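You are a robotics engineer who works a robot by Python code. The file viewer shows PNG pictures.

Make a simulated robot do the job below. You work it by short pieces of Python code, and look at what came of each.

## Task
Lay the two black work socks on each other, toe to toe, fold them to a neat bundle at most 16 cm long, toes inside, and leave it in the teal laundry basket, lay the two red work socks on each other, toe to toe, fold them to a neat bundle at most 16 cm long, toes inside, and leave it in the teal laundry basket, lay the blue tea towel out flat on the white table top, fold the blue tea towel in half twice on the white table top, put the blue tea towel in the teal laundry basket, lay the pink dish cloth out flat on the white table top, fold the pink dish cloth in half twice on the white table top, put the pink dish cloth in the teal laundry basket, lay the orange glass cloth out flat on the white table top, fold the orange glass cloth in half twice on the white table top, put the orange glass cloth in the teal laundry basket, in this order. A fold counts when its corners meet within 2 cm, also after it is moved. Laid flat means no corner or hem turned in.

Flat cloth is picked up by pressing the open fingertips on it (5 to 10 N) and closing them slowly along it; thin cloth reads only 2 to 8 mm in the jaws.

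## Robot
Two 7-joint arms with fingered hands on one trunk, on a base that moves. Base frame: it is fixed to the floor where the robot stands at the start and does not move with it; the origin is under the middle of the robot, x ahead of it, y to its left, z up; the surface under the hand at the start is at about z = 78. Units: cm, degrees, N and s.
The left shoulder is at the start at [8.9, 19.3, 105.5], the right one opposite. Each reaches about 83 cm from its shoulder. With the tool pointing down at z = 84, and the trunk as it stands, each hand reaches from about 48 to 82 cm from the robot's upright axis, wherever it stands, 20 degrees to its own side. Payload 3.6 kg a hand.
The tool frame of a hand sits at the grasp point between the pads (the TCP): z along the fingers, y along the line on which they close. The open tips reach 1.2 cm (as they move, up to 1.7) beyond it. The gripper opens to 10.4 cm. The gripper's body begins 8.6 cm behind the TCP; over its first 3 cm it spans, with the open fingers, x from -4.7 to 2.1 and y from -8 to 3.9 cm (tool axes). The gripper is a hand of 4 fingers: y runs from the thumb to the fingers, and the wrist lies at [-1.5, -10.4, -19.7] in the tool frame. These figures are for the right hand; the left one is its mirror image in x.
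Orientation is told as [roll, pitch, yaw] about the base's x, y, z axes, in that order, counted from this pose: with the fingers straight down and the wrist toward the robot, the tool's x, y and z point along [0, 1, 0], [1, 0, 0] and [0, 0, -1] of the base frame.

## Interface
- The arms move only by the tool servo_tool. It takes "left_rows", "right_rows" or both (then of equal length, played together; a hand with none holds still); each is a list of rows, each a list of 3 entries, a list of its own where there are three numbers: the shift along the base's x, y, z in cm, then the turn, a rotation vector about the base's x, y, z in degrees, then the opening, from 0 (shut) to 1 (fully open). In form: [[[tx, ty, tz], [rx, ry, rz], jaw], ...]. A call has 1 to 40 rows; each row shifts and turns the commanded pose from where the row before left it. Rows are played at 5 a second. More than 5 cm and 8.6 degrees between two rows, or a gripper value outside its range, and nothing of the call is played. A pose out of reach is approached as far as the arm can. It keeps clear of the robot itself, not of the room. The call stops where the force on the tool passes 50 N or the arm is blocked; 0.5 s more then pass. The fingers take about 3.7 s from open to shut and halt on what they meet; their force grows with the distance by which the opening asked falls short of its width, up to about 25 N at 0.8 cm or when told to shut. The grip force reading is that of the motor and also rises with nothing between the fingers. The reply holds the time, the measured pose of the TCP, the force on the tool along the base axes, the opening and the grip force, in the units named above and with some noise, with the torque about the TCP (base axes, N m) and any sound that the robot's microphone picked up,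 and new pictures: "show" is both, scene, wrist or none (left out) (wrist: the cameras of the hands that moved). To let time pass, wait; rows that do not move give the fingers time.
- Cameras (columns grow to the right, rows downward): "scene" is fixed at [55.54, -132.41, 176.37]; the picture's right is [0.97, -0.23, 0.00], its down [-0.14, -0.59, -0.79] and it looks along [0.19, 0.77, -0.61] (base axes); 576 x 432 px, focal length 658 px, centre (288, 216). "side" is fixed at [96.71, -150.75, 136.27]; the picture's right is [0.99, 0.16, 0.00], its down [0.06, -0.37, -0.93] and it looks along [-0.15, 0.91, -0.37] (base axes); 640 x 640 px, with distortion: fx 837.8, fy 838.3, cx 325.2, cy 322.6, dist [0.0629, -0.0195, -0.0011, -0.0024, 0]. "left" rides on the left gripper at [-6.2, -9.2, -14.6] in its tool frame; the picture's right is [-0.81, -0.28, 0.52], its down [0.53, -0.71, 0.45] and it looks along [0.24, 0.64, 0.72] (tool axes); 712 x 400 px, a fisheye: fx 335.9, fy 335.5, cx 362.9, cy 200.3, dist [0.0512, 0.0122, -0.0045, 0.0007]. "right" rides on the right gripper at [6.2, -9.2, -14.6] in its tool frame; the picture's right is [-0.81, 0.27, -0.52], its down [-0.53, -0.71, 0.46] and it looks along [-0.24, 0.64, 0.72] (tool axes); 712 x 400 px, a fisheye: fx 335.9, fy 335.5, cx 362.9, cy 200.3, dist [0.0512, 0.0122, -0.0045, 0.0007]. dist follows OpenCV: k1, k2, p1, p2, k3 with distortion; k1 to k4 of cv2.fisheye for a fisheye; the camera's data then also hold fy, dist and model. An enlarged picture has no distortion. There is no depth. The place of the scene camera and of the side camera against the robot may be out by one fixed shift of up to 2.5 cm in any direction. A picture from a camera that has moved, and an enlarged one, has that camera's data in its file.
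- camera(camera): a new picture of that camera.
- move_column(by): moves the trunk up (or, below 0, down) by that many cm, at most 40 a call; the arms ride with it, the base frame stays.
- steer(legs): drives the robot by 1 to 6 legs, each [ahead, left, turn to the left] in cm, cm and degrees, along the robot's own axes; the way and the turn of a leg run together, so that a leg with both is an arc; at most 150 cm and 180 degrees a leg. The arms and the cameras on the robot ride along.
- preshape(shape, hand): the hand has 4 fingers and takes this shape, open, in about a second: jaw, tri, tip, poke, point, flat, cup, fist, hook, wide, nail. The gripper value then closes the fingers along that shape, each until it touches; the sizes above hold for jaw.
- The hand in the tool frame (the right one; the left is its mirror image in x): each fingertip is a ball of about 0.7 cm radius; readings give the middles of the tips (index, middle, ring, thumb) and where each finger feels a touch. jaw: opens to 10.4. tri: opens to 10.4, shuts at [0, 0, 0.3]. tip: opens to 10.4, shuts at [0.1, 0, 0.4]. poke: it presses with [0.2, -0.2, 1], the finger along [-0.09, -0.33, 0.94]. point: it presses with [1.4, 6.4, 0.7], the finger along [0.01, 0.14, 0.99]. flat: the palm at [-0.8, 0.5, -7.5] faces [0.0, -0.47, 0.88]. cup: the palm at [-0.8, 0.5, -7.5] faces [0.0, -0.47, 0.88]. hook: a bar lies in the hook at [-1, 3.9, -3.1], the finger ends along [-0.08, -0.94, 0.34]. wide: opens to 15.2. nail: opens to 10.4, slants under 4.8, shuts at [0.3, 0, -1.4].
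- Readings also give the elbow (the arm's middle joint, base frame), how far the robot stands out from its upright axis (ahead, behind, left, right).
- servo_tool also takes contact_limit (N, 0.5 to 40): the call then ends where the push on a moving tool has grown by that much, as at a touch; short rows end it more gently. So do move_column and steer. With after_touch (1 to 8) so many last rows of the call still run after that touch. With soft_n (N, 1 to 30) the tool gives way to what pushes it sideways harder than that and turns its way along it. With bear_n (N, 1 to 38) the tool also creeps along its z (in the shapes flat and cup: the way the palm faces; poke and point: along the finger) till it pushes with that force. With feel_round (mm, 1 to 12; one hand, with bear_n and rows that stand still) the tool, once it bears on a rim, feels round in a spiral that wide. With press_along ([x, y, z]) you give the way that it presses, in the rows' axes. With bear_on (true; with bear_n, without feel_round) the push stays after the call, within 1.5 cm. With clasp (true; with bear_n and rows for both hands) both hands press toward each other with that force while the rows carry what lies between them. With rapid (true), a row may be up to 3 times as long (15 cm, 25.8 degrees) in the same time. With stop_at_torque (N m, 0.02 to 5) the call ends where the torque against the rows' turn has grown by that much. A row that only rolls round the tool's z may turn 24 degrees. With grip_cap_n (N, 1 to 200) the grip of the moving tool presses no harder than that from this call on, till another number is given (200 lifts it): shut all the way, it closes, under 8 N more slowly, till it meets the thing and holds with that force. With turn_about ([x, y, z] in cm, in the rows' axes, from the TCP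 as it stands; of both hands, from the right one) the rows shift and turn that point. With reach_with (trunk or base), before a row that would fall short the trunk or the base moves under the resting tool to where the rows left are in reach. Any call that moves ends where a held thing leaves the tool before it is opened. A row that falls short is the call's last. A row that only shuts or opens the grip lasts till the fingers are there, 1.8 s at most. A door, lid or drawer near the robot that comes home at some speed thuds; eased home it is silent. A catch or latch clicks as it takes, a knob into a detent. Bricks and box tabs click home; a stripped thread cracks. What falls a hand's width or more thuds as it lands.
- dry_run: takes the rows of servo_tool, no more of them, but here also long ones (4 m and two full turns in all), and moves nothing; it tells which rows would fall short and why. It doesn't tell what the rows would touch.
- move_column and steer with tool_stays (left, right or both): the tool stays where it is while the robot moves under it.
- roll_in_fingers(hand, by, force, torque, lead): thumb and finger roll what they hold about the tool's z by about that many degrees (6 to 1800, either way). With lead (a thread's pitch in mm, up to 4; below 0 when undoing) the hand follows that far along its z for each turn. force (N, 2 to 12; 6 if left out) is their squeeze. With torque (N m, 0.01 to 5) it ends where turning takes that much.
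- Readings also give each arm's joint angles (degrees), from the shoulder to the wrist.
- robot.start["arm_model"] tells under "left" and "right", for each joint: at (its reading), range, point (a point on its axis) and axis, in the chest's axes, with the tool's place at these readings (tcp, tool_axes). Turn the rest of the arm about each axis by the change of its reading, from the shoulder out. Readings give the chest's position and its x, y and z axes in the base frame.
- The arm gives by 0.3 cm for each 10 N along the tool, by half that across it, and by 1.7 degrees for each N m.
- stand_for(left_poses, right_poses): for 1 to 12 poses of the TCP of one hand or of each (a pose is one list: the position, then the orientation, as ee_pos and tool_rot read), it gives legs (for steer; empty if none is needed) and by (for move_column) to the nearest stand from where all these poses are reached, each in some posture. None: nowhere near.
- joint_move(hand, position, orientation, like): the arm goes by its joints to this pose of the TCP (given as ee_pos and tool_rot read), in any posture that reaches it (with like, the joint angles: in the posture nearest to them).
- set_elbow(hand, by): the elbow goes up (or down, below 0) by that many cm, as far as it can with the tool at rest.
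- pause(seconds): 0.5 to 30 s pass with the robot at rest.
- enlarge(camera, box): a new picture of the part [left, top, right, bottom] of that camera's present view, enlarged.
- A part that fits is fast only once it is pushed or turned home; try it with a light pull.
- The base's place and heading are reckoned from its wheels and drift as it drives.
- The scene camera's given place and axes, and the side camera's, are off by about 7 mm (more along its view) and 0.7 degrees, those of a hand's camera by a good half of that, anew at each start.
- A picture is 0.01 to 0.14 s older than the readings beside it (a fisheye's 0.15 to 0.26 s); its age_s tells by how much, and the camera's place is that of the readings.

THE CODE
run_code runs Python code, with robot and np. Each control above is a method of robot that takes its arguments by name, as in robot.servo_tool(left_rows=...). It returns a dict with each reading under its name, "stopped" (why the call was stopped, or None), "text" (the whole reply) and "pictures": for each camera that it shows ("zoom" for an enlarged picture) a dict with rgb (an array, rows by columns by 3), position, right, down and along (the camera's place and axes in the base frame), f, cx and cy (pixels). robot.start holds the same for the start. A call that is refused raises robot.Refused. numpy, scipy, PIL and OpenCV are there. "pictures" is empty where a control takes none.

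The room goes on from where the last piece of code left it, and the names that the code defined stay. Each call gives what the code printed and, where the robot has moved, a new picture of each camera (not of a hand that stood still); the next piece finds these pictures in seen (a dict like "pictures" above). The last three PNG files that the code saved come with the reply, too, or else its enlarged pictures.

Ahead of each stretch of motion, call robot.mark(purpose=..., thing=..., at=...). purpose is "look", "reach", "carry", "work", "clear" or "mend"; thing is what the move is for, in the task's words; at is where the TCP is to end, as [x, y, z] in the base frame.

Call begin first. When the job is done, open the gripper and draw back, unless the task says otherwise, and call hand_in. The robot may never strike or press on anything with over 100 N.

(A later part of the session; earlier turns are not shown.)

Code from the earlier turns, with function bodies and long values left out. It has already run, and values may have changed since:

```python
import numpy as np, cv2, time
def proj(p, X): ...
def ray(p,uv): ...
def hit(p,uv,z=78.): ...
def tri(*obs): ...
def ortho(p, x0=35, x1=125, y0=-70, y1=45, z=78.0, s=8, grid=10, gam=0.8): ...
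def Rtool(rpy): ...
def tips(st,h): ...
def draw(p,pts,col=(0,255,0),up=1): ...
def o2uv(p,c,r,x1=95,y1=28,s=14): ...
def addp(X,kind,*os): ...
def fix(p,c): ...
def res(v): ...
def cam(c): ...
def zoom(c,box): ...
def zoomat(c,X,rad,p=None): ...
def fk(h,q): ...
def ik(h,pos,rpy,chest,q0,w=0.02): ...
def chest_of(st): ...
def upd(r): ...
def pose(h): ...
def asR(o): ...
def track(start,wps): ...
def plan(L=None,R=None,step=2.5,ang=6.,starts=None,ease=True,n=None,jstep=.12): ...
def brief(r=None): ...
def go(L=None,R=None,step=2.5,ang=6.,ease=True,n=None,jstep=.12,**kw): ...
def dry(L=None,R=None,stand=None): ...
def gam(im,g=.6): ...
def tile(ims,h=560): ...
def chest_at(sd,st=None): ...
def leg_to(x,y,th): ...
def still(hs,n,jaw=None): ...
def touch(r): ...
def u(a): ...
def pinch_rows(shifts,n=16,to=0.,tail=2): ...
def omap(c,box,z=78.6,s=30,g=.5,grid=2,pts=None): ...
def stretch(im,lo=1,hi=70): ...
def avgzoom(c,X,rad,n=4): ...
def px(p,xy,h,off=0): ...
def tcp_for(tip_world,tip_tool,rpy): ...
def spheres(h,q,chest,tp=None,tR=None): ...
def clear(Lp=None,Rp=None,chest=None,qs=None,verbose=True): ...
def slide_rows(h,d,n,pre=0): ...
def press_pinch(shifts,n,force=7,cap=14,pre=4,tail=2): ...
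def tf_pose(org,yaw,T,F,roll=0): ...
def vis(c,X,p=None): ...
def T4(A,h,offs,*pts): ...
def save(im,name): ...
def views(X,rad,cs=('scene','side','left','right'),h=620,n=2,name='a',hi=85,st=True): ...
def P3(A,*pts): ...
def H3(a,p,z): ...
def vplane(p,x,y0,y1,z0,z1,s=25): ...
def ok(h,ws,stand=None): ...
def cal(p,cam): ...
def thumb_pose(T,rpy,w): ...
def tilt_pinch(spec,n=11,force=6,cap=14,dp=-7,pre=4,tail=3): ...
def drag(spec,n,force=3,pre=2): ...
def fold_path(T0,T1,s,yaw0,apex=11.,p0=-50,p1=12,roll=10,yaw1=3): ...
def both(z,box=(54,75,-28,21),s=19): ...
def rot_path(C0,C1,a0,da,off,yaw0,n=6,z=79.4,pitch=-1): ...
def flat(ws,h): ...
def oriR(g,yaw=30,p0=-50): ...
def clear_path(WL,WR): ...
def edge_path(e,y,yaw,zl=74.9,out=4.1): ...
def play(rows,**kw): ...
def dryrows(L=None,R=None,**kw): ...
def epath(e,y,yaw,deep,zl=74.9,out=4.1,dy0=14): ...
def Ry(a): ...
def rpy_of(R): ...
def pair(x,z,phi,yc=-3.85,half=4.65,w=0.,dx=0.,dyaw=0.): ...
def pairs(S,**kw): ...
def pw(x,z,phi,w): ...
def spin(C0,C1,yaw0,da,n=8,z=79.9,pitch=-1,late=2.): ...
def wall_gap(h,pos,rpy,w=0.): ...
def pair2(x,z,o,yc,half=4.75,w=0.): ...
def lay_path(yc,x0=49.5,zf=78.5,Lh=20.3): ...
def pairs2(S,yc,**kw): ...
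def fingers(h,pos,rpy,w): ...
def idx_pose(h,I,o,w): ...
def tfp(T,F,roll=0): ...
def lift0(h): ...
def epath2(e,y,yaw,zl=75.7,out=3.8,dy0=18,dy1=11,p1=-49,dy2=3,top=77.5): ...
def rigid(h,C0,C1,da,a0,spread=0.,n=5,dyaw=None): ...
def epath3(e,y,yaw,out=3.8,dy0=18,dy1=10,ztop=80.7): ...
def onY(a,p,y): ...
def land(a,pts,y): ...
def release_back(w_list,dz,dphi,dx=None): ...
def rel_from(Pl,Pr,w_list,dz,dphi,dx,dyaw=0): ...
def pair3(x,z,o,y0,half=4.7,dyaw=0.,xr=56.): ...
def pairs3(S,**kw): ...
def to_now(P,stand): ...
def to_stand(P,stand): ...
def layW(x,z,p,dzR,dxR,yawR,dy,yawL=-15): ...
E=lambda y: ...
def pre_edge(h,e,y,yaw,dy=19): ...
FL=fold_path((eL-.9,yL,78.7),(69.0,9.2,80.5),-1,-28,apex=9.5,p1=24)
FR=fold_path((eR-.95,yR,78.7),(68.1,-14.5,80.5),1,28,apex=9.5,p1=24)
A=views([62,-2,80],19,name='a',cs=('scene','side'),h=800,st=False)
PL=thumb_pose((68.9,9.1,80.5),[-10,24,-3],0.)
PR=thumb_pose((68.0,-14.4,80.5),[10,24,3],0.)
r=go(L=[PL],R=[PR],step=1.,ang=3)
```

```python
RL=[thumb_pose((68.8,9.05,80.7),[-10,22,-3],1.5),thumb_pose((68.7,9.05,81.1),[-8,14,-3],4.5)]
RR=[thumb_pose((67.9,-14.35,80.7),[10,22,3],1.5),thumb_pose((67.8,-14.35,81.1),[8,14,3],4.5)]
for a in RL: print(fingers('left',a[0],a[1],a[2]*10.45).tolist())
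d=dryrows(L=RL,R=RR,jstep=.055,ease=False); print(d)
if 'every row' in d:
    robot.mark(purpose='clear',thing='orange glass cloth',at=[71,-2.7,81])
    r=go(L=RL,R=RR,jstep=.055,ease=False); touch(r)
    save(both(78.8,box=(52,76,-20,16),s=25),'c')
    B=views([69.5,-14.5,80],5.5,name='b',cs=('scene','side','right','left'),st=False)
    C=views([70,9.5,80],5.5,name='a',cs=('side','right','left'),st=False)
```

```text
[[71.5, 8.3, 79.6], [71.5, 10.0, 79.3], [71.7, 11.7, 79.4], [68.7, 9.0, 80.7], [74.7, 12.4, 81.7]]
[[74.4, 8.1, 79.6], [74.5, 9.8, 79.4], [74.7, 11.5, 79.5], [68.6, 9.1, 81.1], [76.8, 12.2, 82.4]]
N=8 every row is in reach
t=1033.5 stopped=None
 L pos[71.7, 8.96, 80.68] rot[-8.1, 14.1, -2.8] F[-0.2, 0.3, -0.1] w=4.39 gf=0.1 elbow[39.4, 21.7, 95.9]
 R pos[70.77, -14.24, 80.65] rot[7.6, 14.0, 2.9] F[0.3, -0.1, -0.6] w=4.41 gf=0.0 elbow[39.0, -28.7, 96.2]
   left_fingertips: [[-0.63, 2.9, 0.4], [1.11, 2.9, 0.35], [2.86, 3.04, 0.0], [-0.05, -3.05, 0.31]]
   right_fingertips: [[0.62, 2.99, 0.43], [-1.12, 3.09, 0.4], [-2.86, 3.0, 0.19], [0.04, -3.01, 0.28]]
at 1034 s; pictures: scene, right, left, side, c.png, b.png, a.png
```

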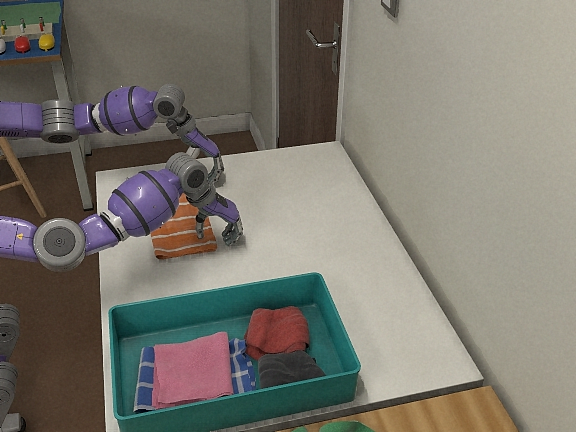

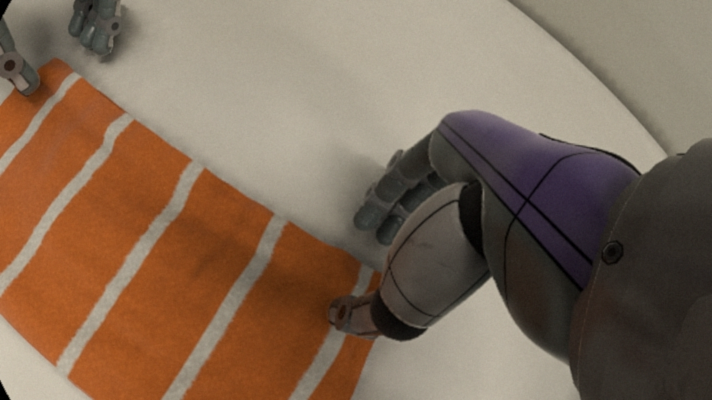

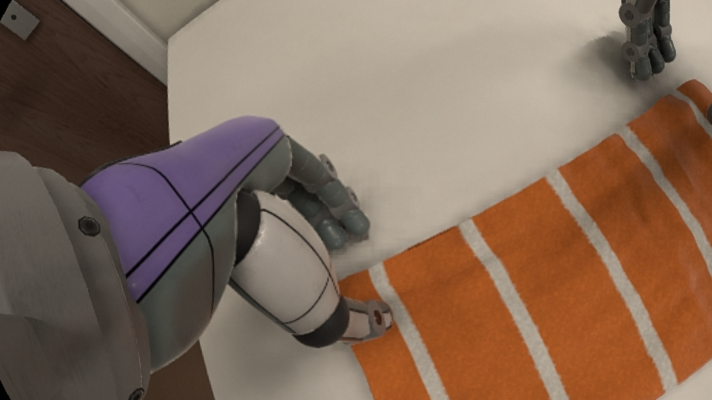

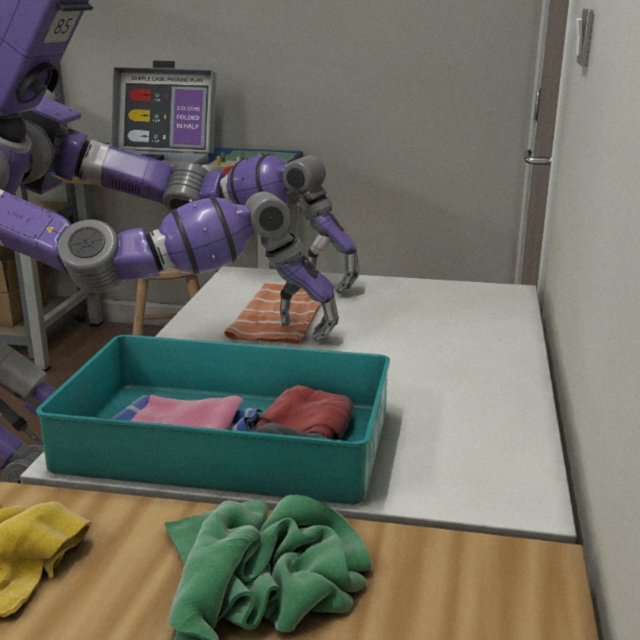

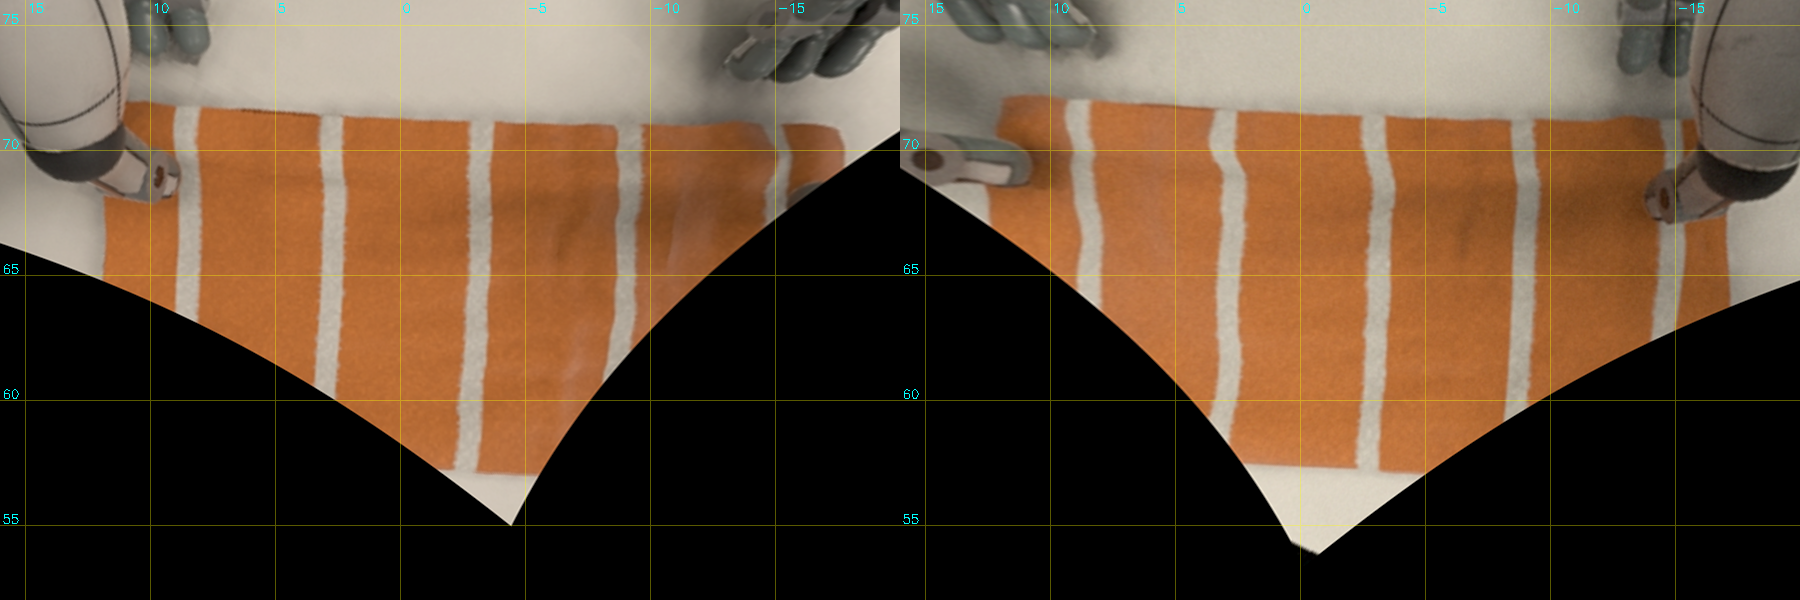

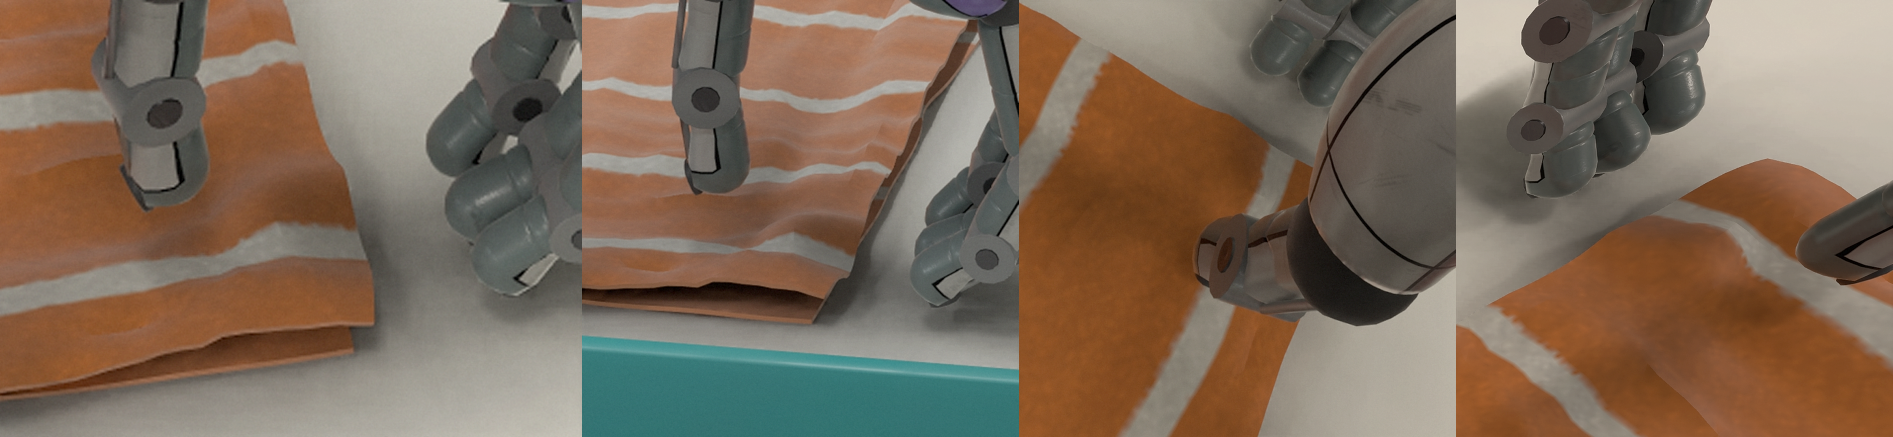

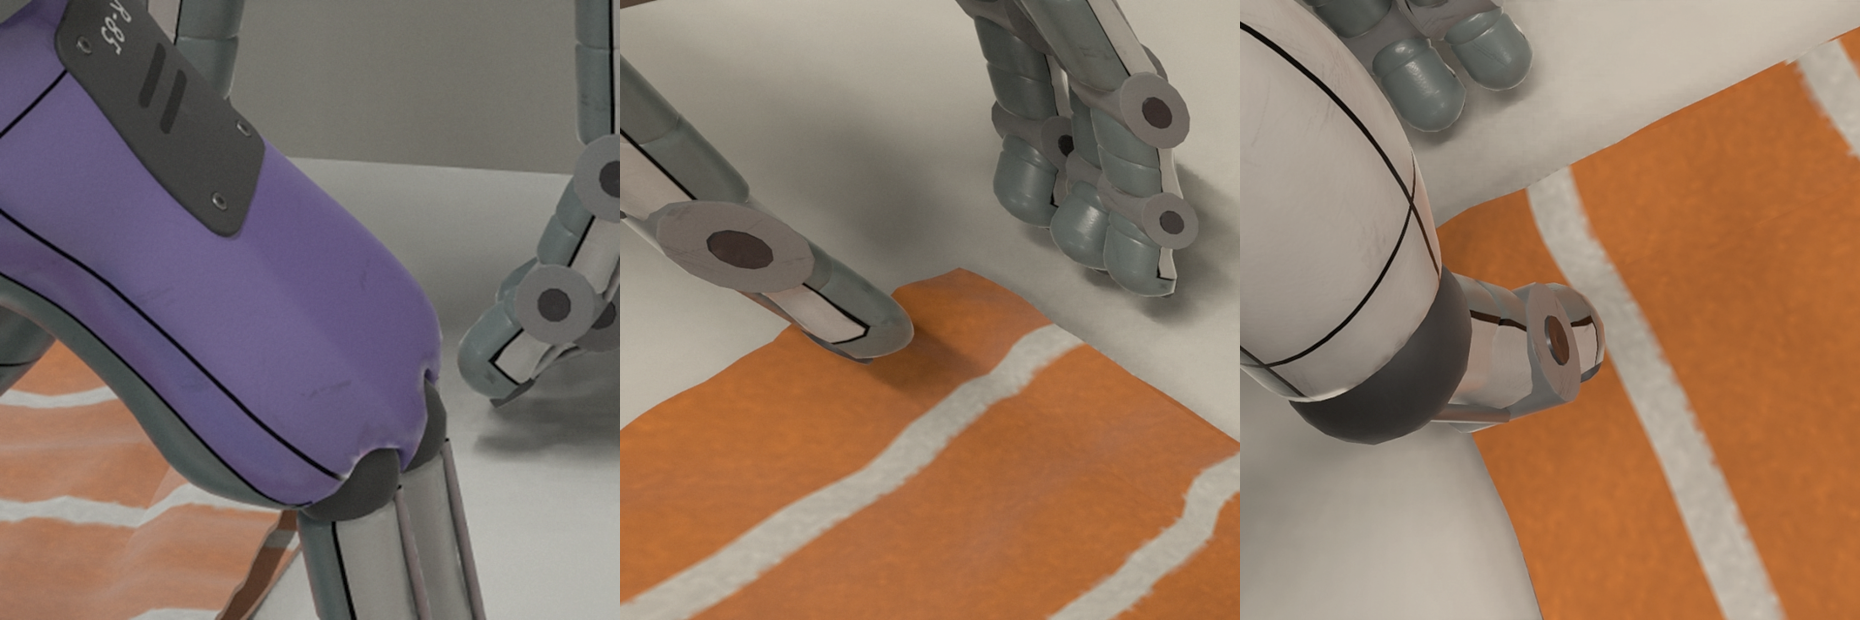

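```python
C0=(64.2,-2.7); C1=(56.7,-3.3); a0=88
RL=rot_path(C0,C1,a0,-90,11,35); RR=rot_path(C0,C1,a0,-90,-10.2,85)
up=lambda w,dz,j=0.:(w[0]+[0,0,dz],w[1],j)
AL=[((71,8.9,84),[-4,8,3],.35),((67.5,8.6,85),[0,2,20],.12),up(RL[0],3.2),up(RL[0],.9)]
AR=[((70.2,-14.2,84),[4,8,12],.35),((67,-13.5,85),[0,2,50],.12),up(RR[0],3.2),up(RR[0],.9)]
print(dryrows(L=AL,R=AR,step=2,ang=7,jstep=.055)); 
print(dryrows(L=AL+RL,R=AR+RR,step=2.5,ang=7.5,jstep=.1)); clear_path(AL+RL,AR+RR)
for a,b in zip(RL,RR): print(np.round(a[0],1),np.round(a[1]),np.round(b[0],1),np.round(b[1]))
```

```text
N=15 every row is in reach
N=27 every row is in reach
(7.3, 'cam', 'cam') (10.0, 'cam', 'palm') (6.6, 'cam', 'knuckle') (6.2, 'cam', 'knuckle') (5.1, 'cam', 'knuckle') (6.0, 'cam', 'knuckle') (5.7, 'cam', 'knuckle') (6.1, 'cam', 'knuckle') (5.6, 'cam', 'knuckle') (5.9, 'cam', 'knuckle') (5.8, 'cam', 'knuckle') 
[64.6  8.3 79.4] [ 0. -1. 35.] [ 63.8 -12.9  79.4] [ 0. -1. 85.]
[66.2  7.7 79.4] [ 0. -1. 20.] [ 60.  -12.6  79.4] [ 0. -1. 70.]
[67.5  6.4 79.4] [ 0. -1.  5.] [ 56.3 -11.6  79.4] [ 0. -1. 55.]
[68.5  4.5 79.4] [  0.  -1. -10.] [ 53.  -10.   79.4] [ 0. -1. 40.]
[68.9  2.1 79.4] [  0.  -1. -25.] [50.2 -7.9 79.4] [ 0. -1. 25.]
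[68.7 -0.7 79.4] [  0.  -1. -40.] [48.  -5.5 79.4] [ 0. -1. 10.]
[67.7 -3.7 79.4] [  0.  -1. -55.] [46.5 -2.9 79.4] [ 0. -1. -5.]
at 1034 s; pictures: scene, side
```

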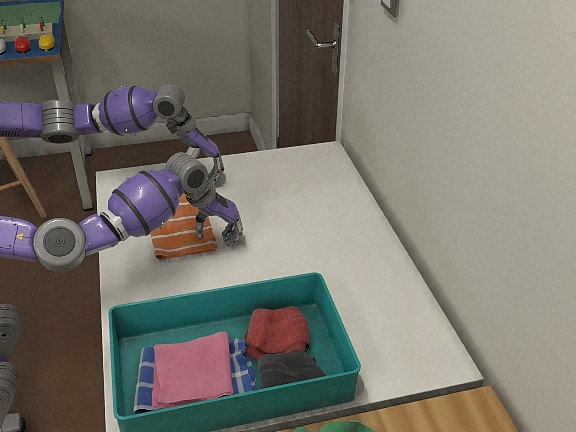

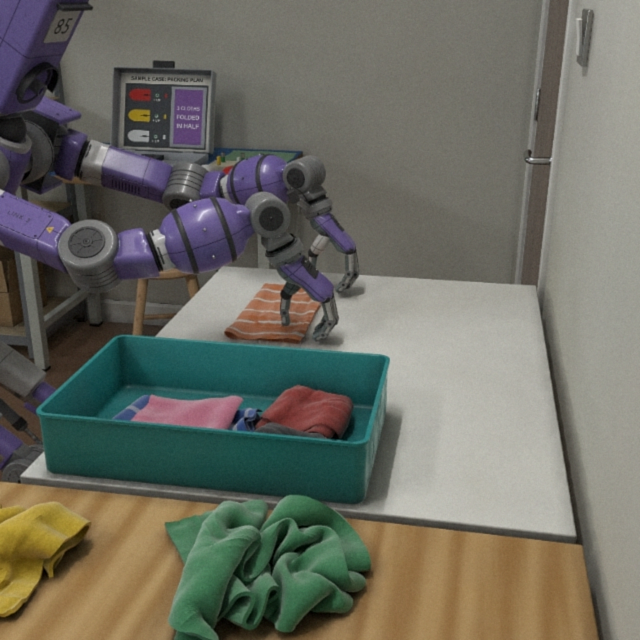

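```python
robot.mark(purpose='reach',thing='orange glass cloth',at=[64.2,-2.7,80.3])
r=go(L=AL,R=AR,step=2,ang=7,jstep=.055); touch(r)
save(both(78.9,box=(52,76,-20,16),s=25),'c')
A=views([64,-2.7,79],17,name='a',cs=('scene','side'),h=800,st=False)
```

```text
t=1037.0 stopped=None
 L pos[64.62, 8.3, 80.25] rot[0.2, -1.0, 34.9] F[-0.2, 0.2, 0.1] w=0.0 gf=3.1 elbow[36.3, 23.1, 89.9]
 R pos[63.88, -12.89, 80.3] rot[-0.1, -1.2, 85.2] F[-0.3, -0.2, 0.0] w=0.0 gf=3.0 elbow[37.3, -32.4, 94.5]
   left_fingertips: [[-0.66, 0.56, 0.41], [1.11, 0.24, 0.29], [2.78, 0.37, 0.05], [0.07, -0.4, 0.15]]
   right_fingertips: [[0.66, 0.4, 0.42], [-1.11, 0.33, 0.28], [-2.77, 0.29, 0.11], [-0.11, -0.39, 0.13]]
at 1037 s; pictures: scene, right, left, side, c.png, a.png
```

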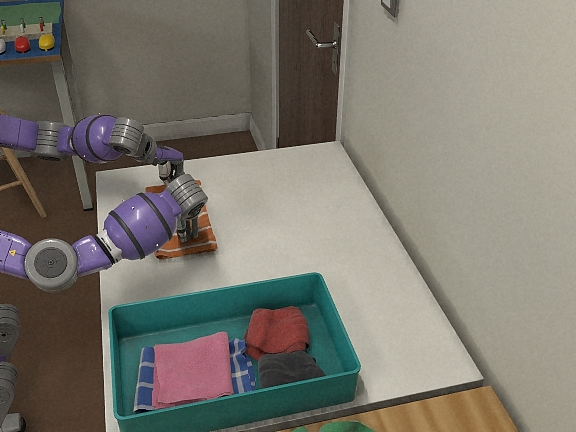

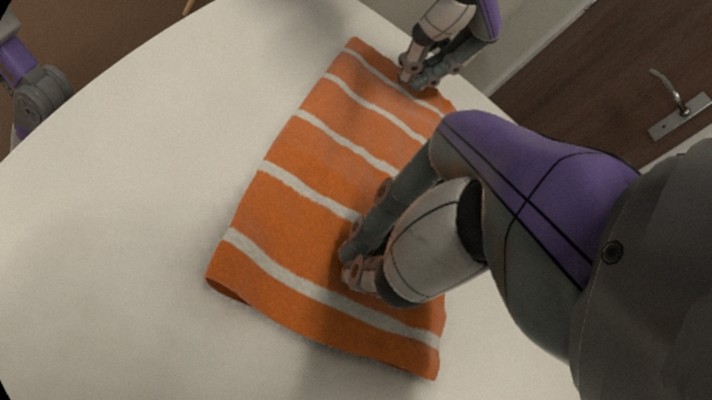

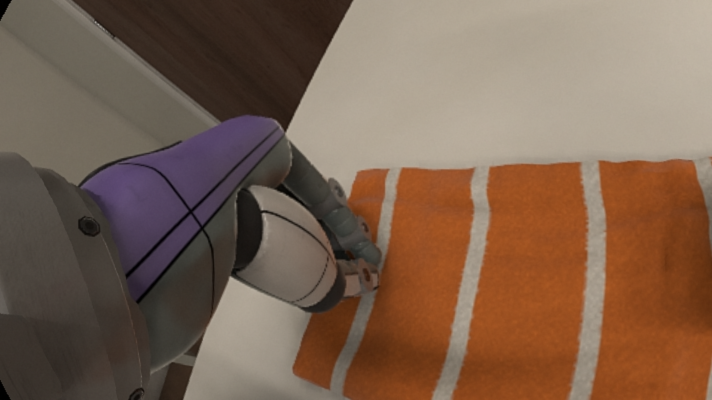

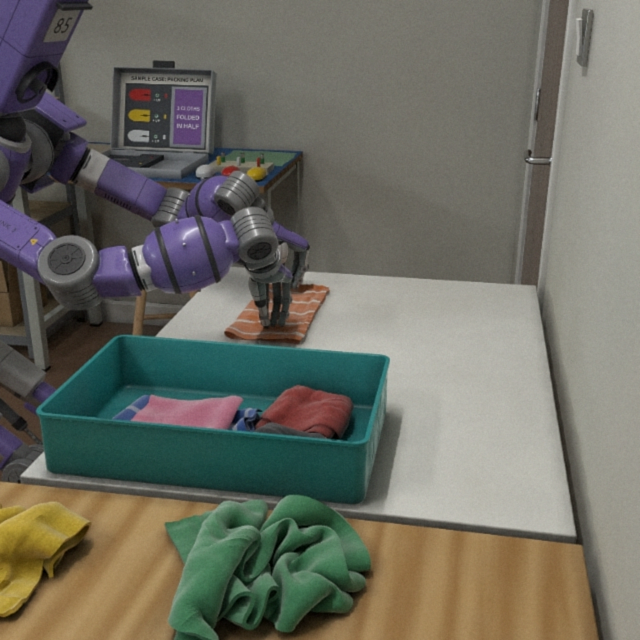

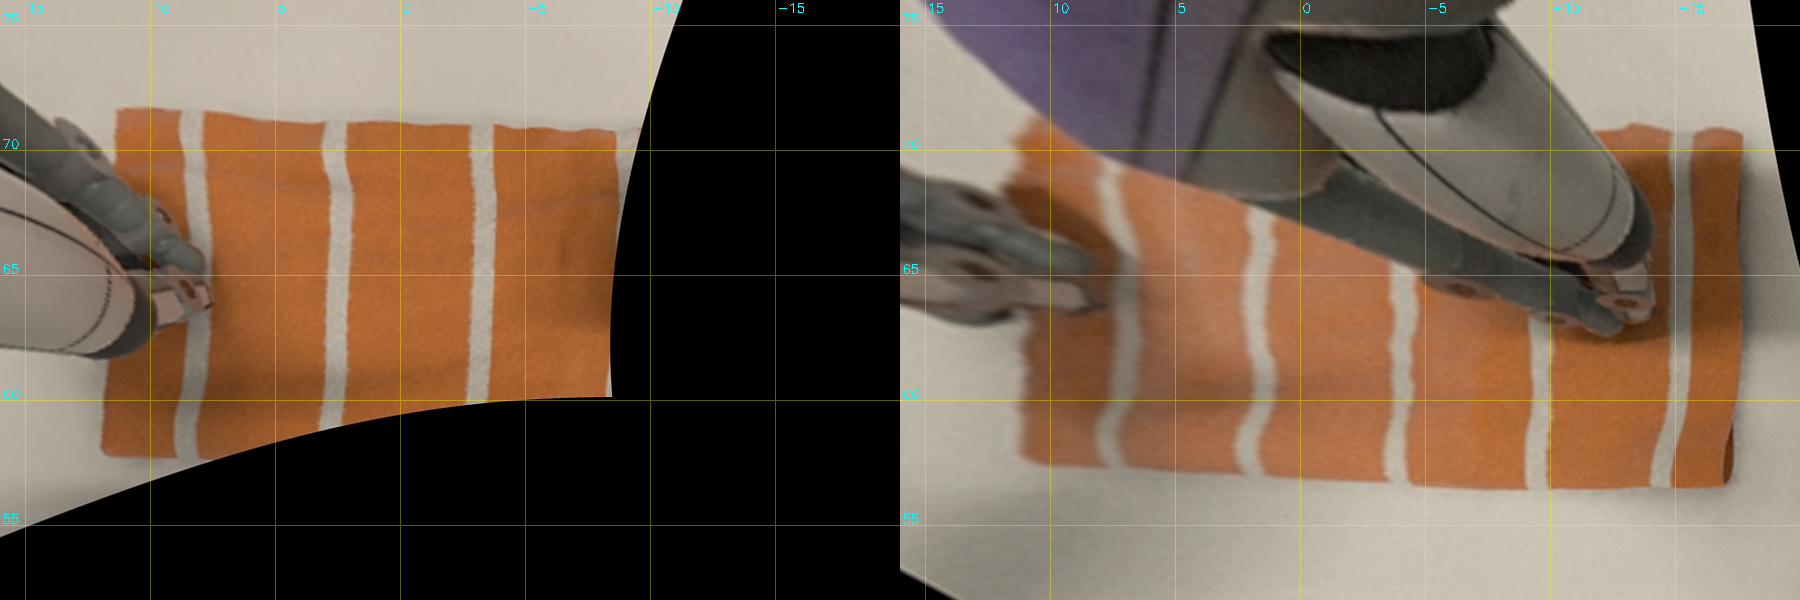

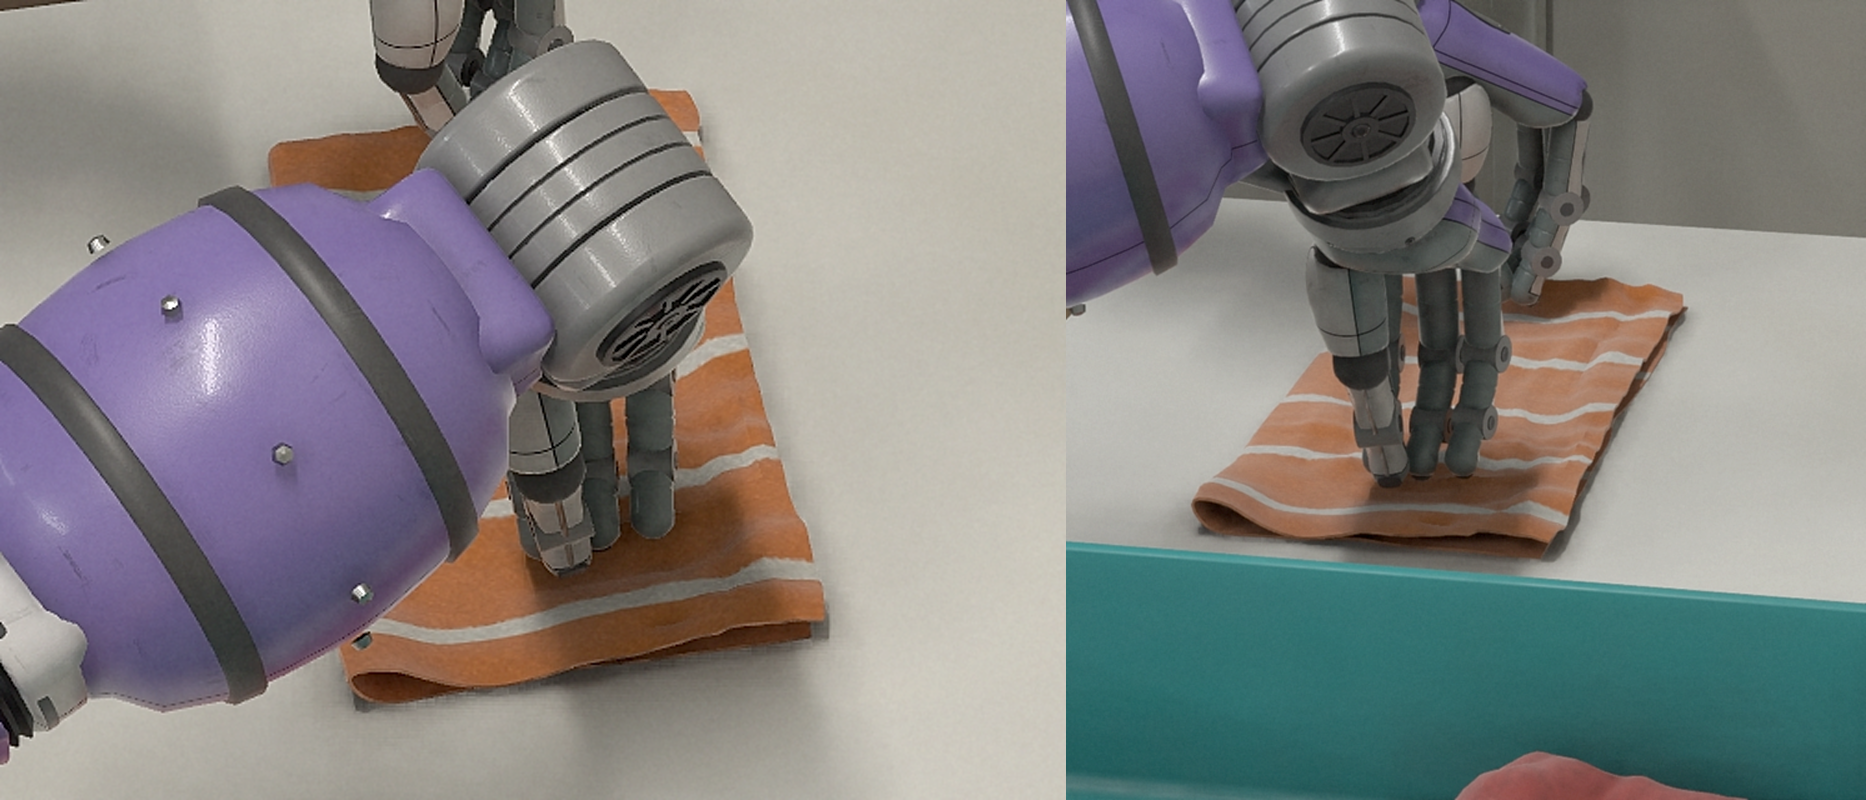

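```python
robot.mark(purpose='work',thing='orange glass cloth',at=[56.7,-3.3,79.4])
r=go(L=[(RL[0][0]+[0,0,-.05],None,None)],R=[(RR[0][0]+[0,0,-.05],None,None)],n=2,contact_limit=2)
rows=plan(L=flat(RL[1:3],'left'),R=flat(RR[1:3],'right'),step=1.,ang=4)
for h in rows: rows[h]=[[[0,0,0],[0,0,0],0.]]*3+rows[h]
r=play(rows,bear_n=2.5); brief()
save(both(78.9,box=(46,76,-20,16),s=25),'c')
A=views([62,-2.7,79],18,name='a',cs=('scene','side'),h=800,st=False)
```

```text
t=1038.2 stopped=stopped in row 2 (right hand): the force on the tool changed by as much as was asked; the commanded pose now lies on the row's line, as far along as the tool got
 L pos[64.61, 8.29, 79.41] rot[0.2, -1.0, 34.8] F[-0.1, 0.4, -0.1] w=0.0 gf=10.5 elbow[36.1, 23.1, 89.5]
 R pos[63.86, -12.9, 79.42] rot[-0.1, -1.2, 85.1] F[-0.1, -0.1, 0.3] w=0.0 gf=10.9 elbow[37.2, -32.3, 94.1]
t=1041.5 stopped=None
 L pos[67.52, 6.44, 79.28] rot[0.0, -1.3, 5.2] F[-0.6, 0.6, 2.0] w=0.0 gf=10.9 elbow[35.9, 25.3, 90.3]
 R pos[56.23, -11.59, 79.33] rot[0.0, -0.9, 54.9] F[0.8, 0.1, 3.2] w=0.0 gf=10.9 elbow[30.6, -39.0, 89.2]
at 1042 s; pictures: scene, right, left, side, c.png, a.png
```

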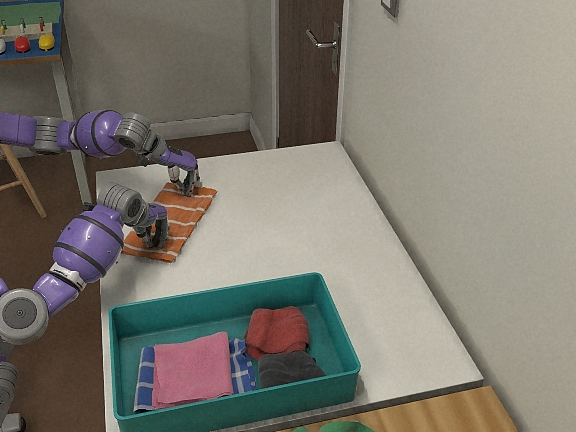

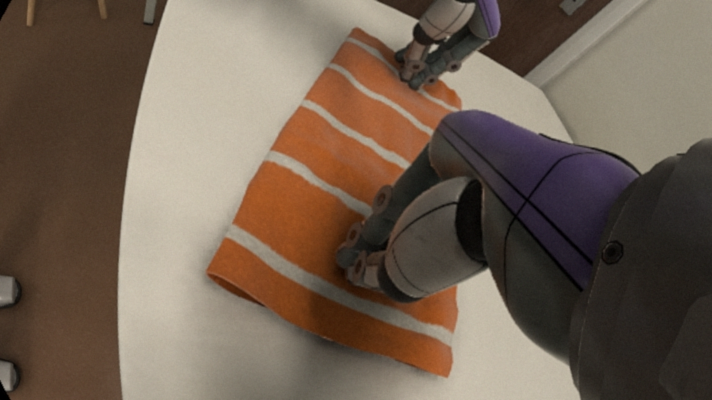

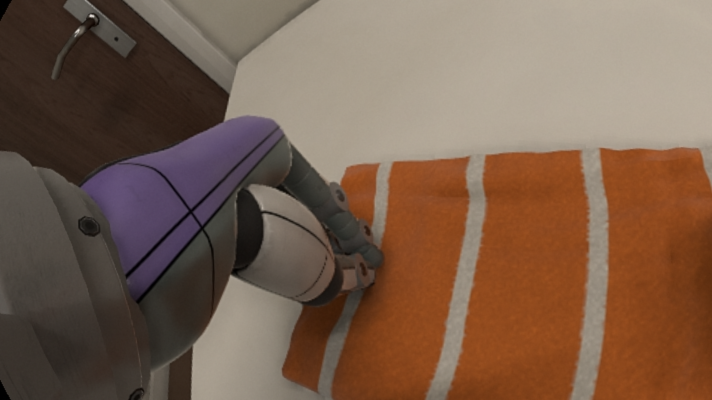

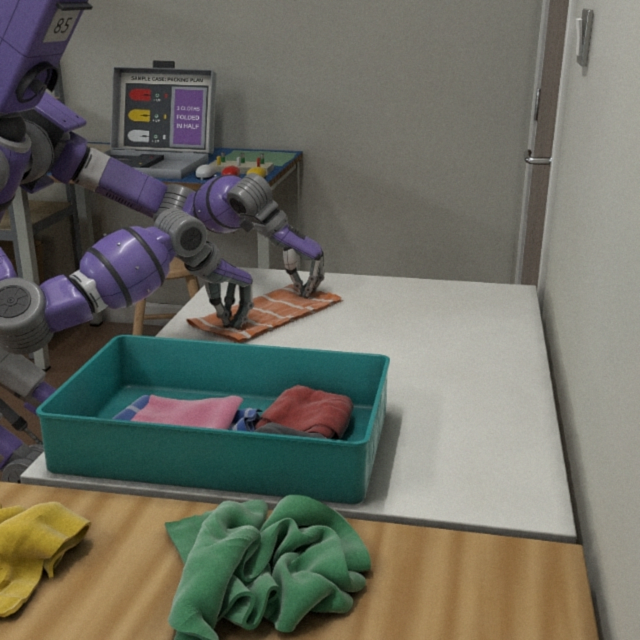

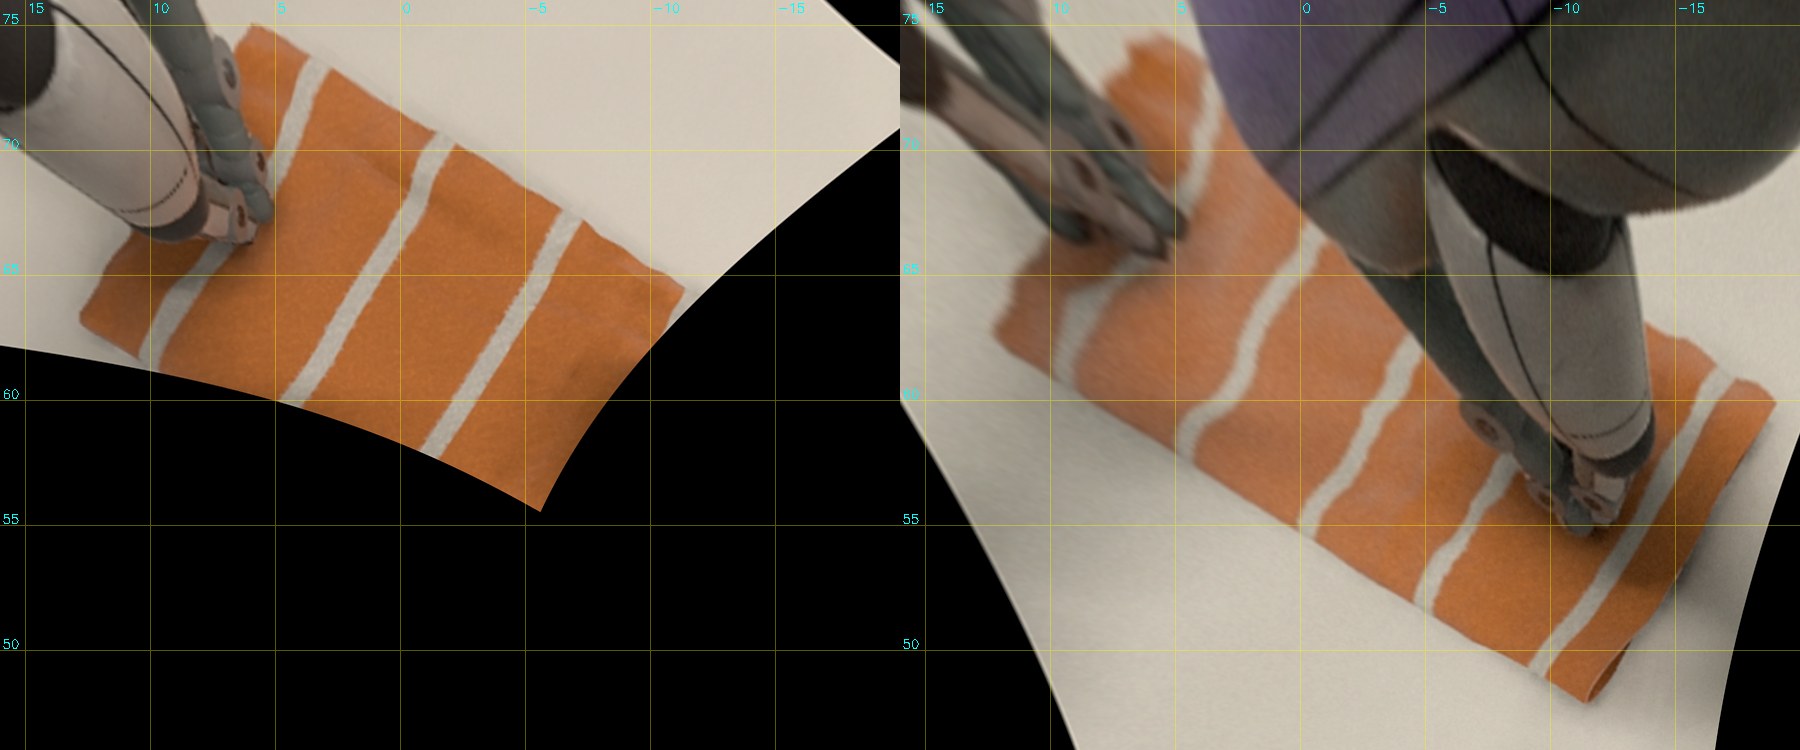

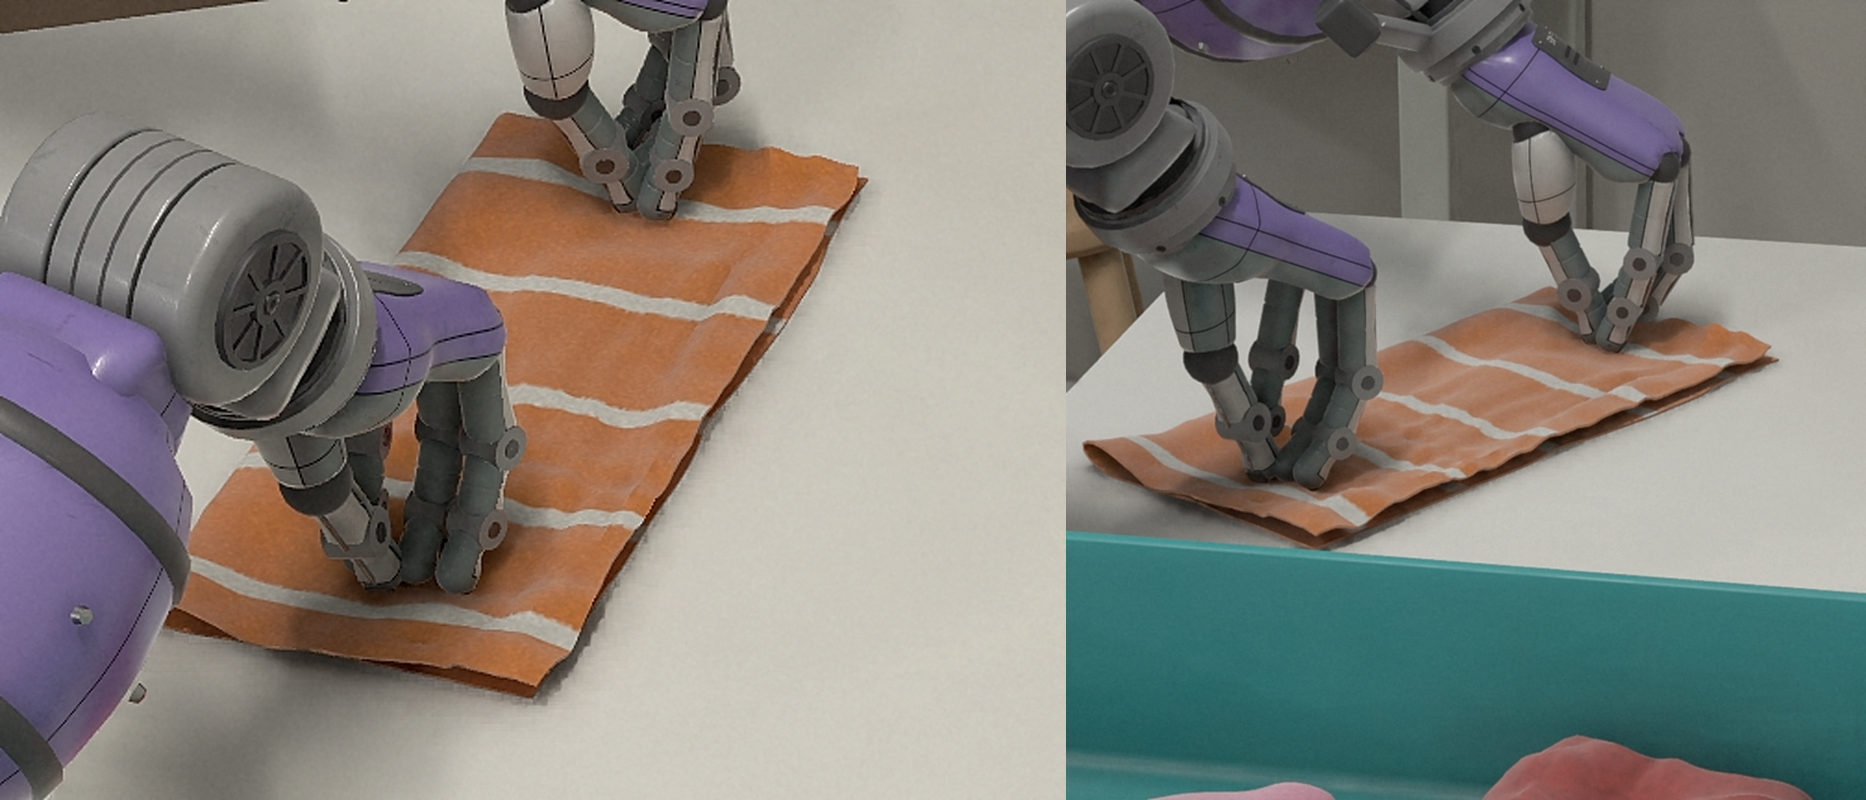

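```python
rows=plan(L=flat(RL[3:],'left'),R=flat(RR[3:],'right'),step=1.,ang=4)
print(robot.dry_run(**rows)['text'][:150])
r=play(rows,bear_n=2.5); brief()
save(both(78.8,box=(39,75,-17,11),s=28),'c')
A=views([56,-3,79],18,name='a',cs=('scene','side'),h=800,st=False)
```

```text
every row is in reach
left fingertips at the last pose, as now bent (base frame): [[67.4, -4.4, 78.8], [68.7, -3.2, 78.9], [70.0, -2.1, 79.2], [67.6, 
t=1045.4 stopped=None
 L pos[67.69, -3.71, 79.29] rot[0.2, -0.8, -55.1] F[0.2, 0.8, 2.3] w=0.0 gf=10.9 elbow[38.5, 20.6, 93.2]
 R pos[46.51, -2.92, 79.33] rot[0.3, -1.0, -5.0] F[0.3, -1.0, 2.9] w=0.0 gf=10.7 elbow[32.2, -28.6, 84.6]
at 1045 s; pictures: scene, right, left, side, c.png, a.png
```

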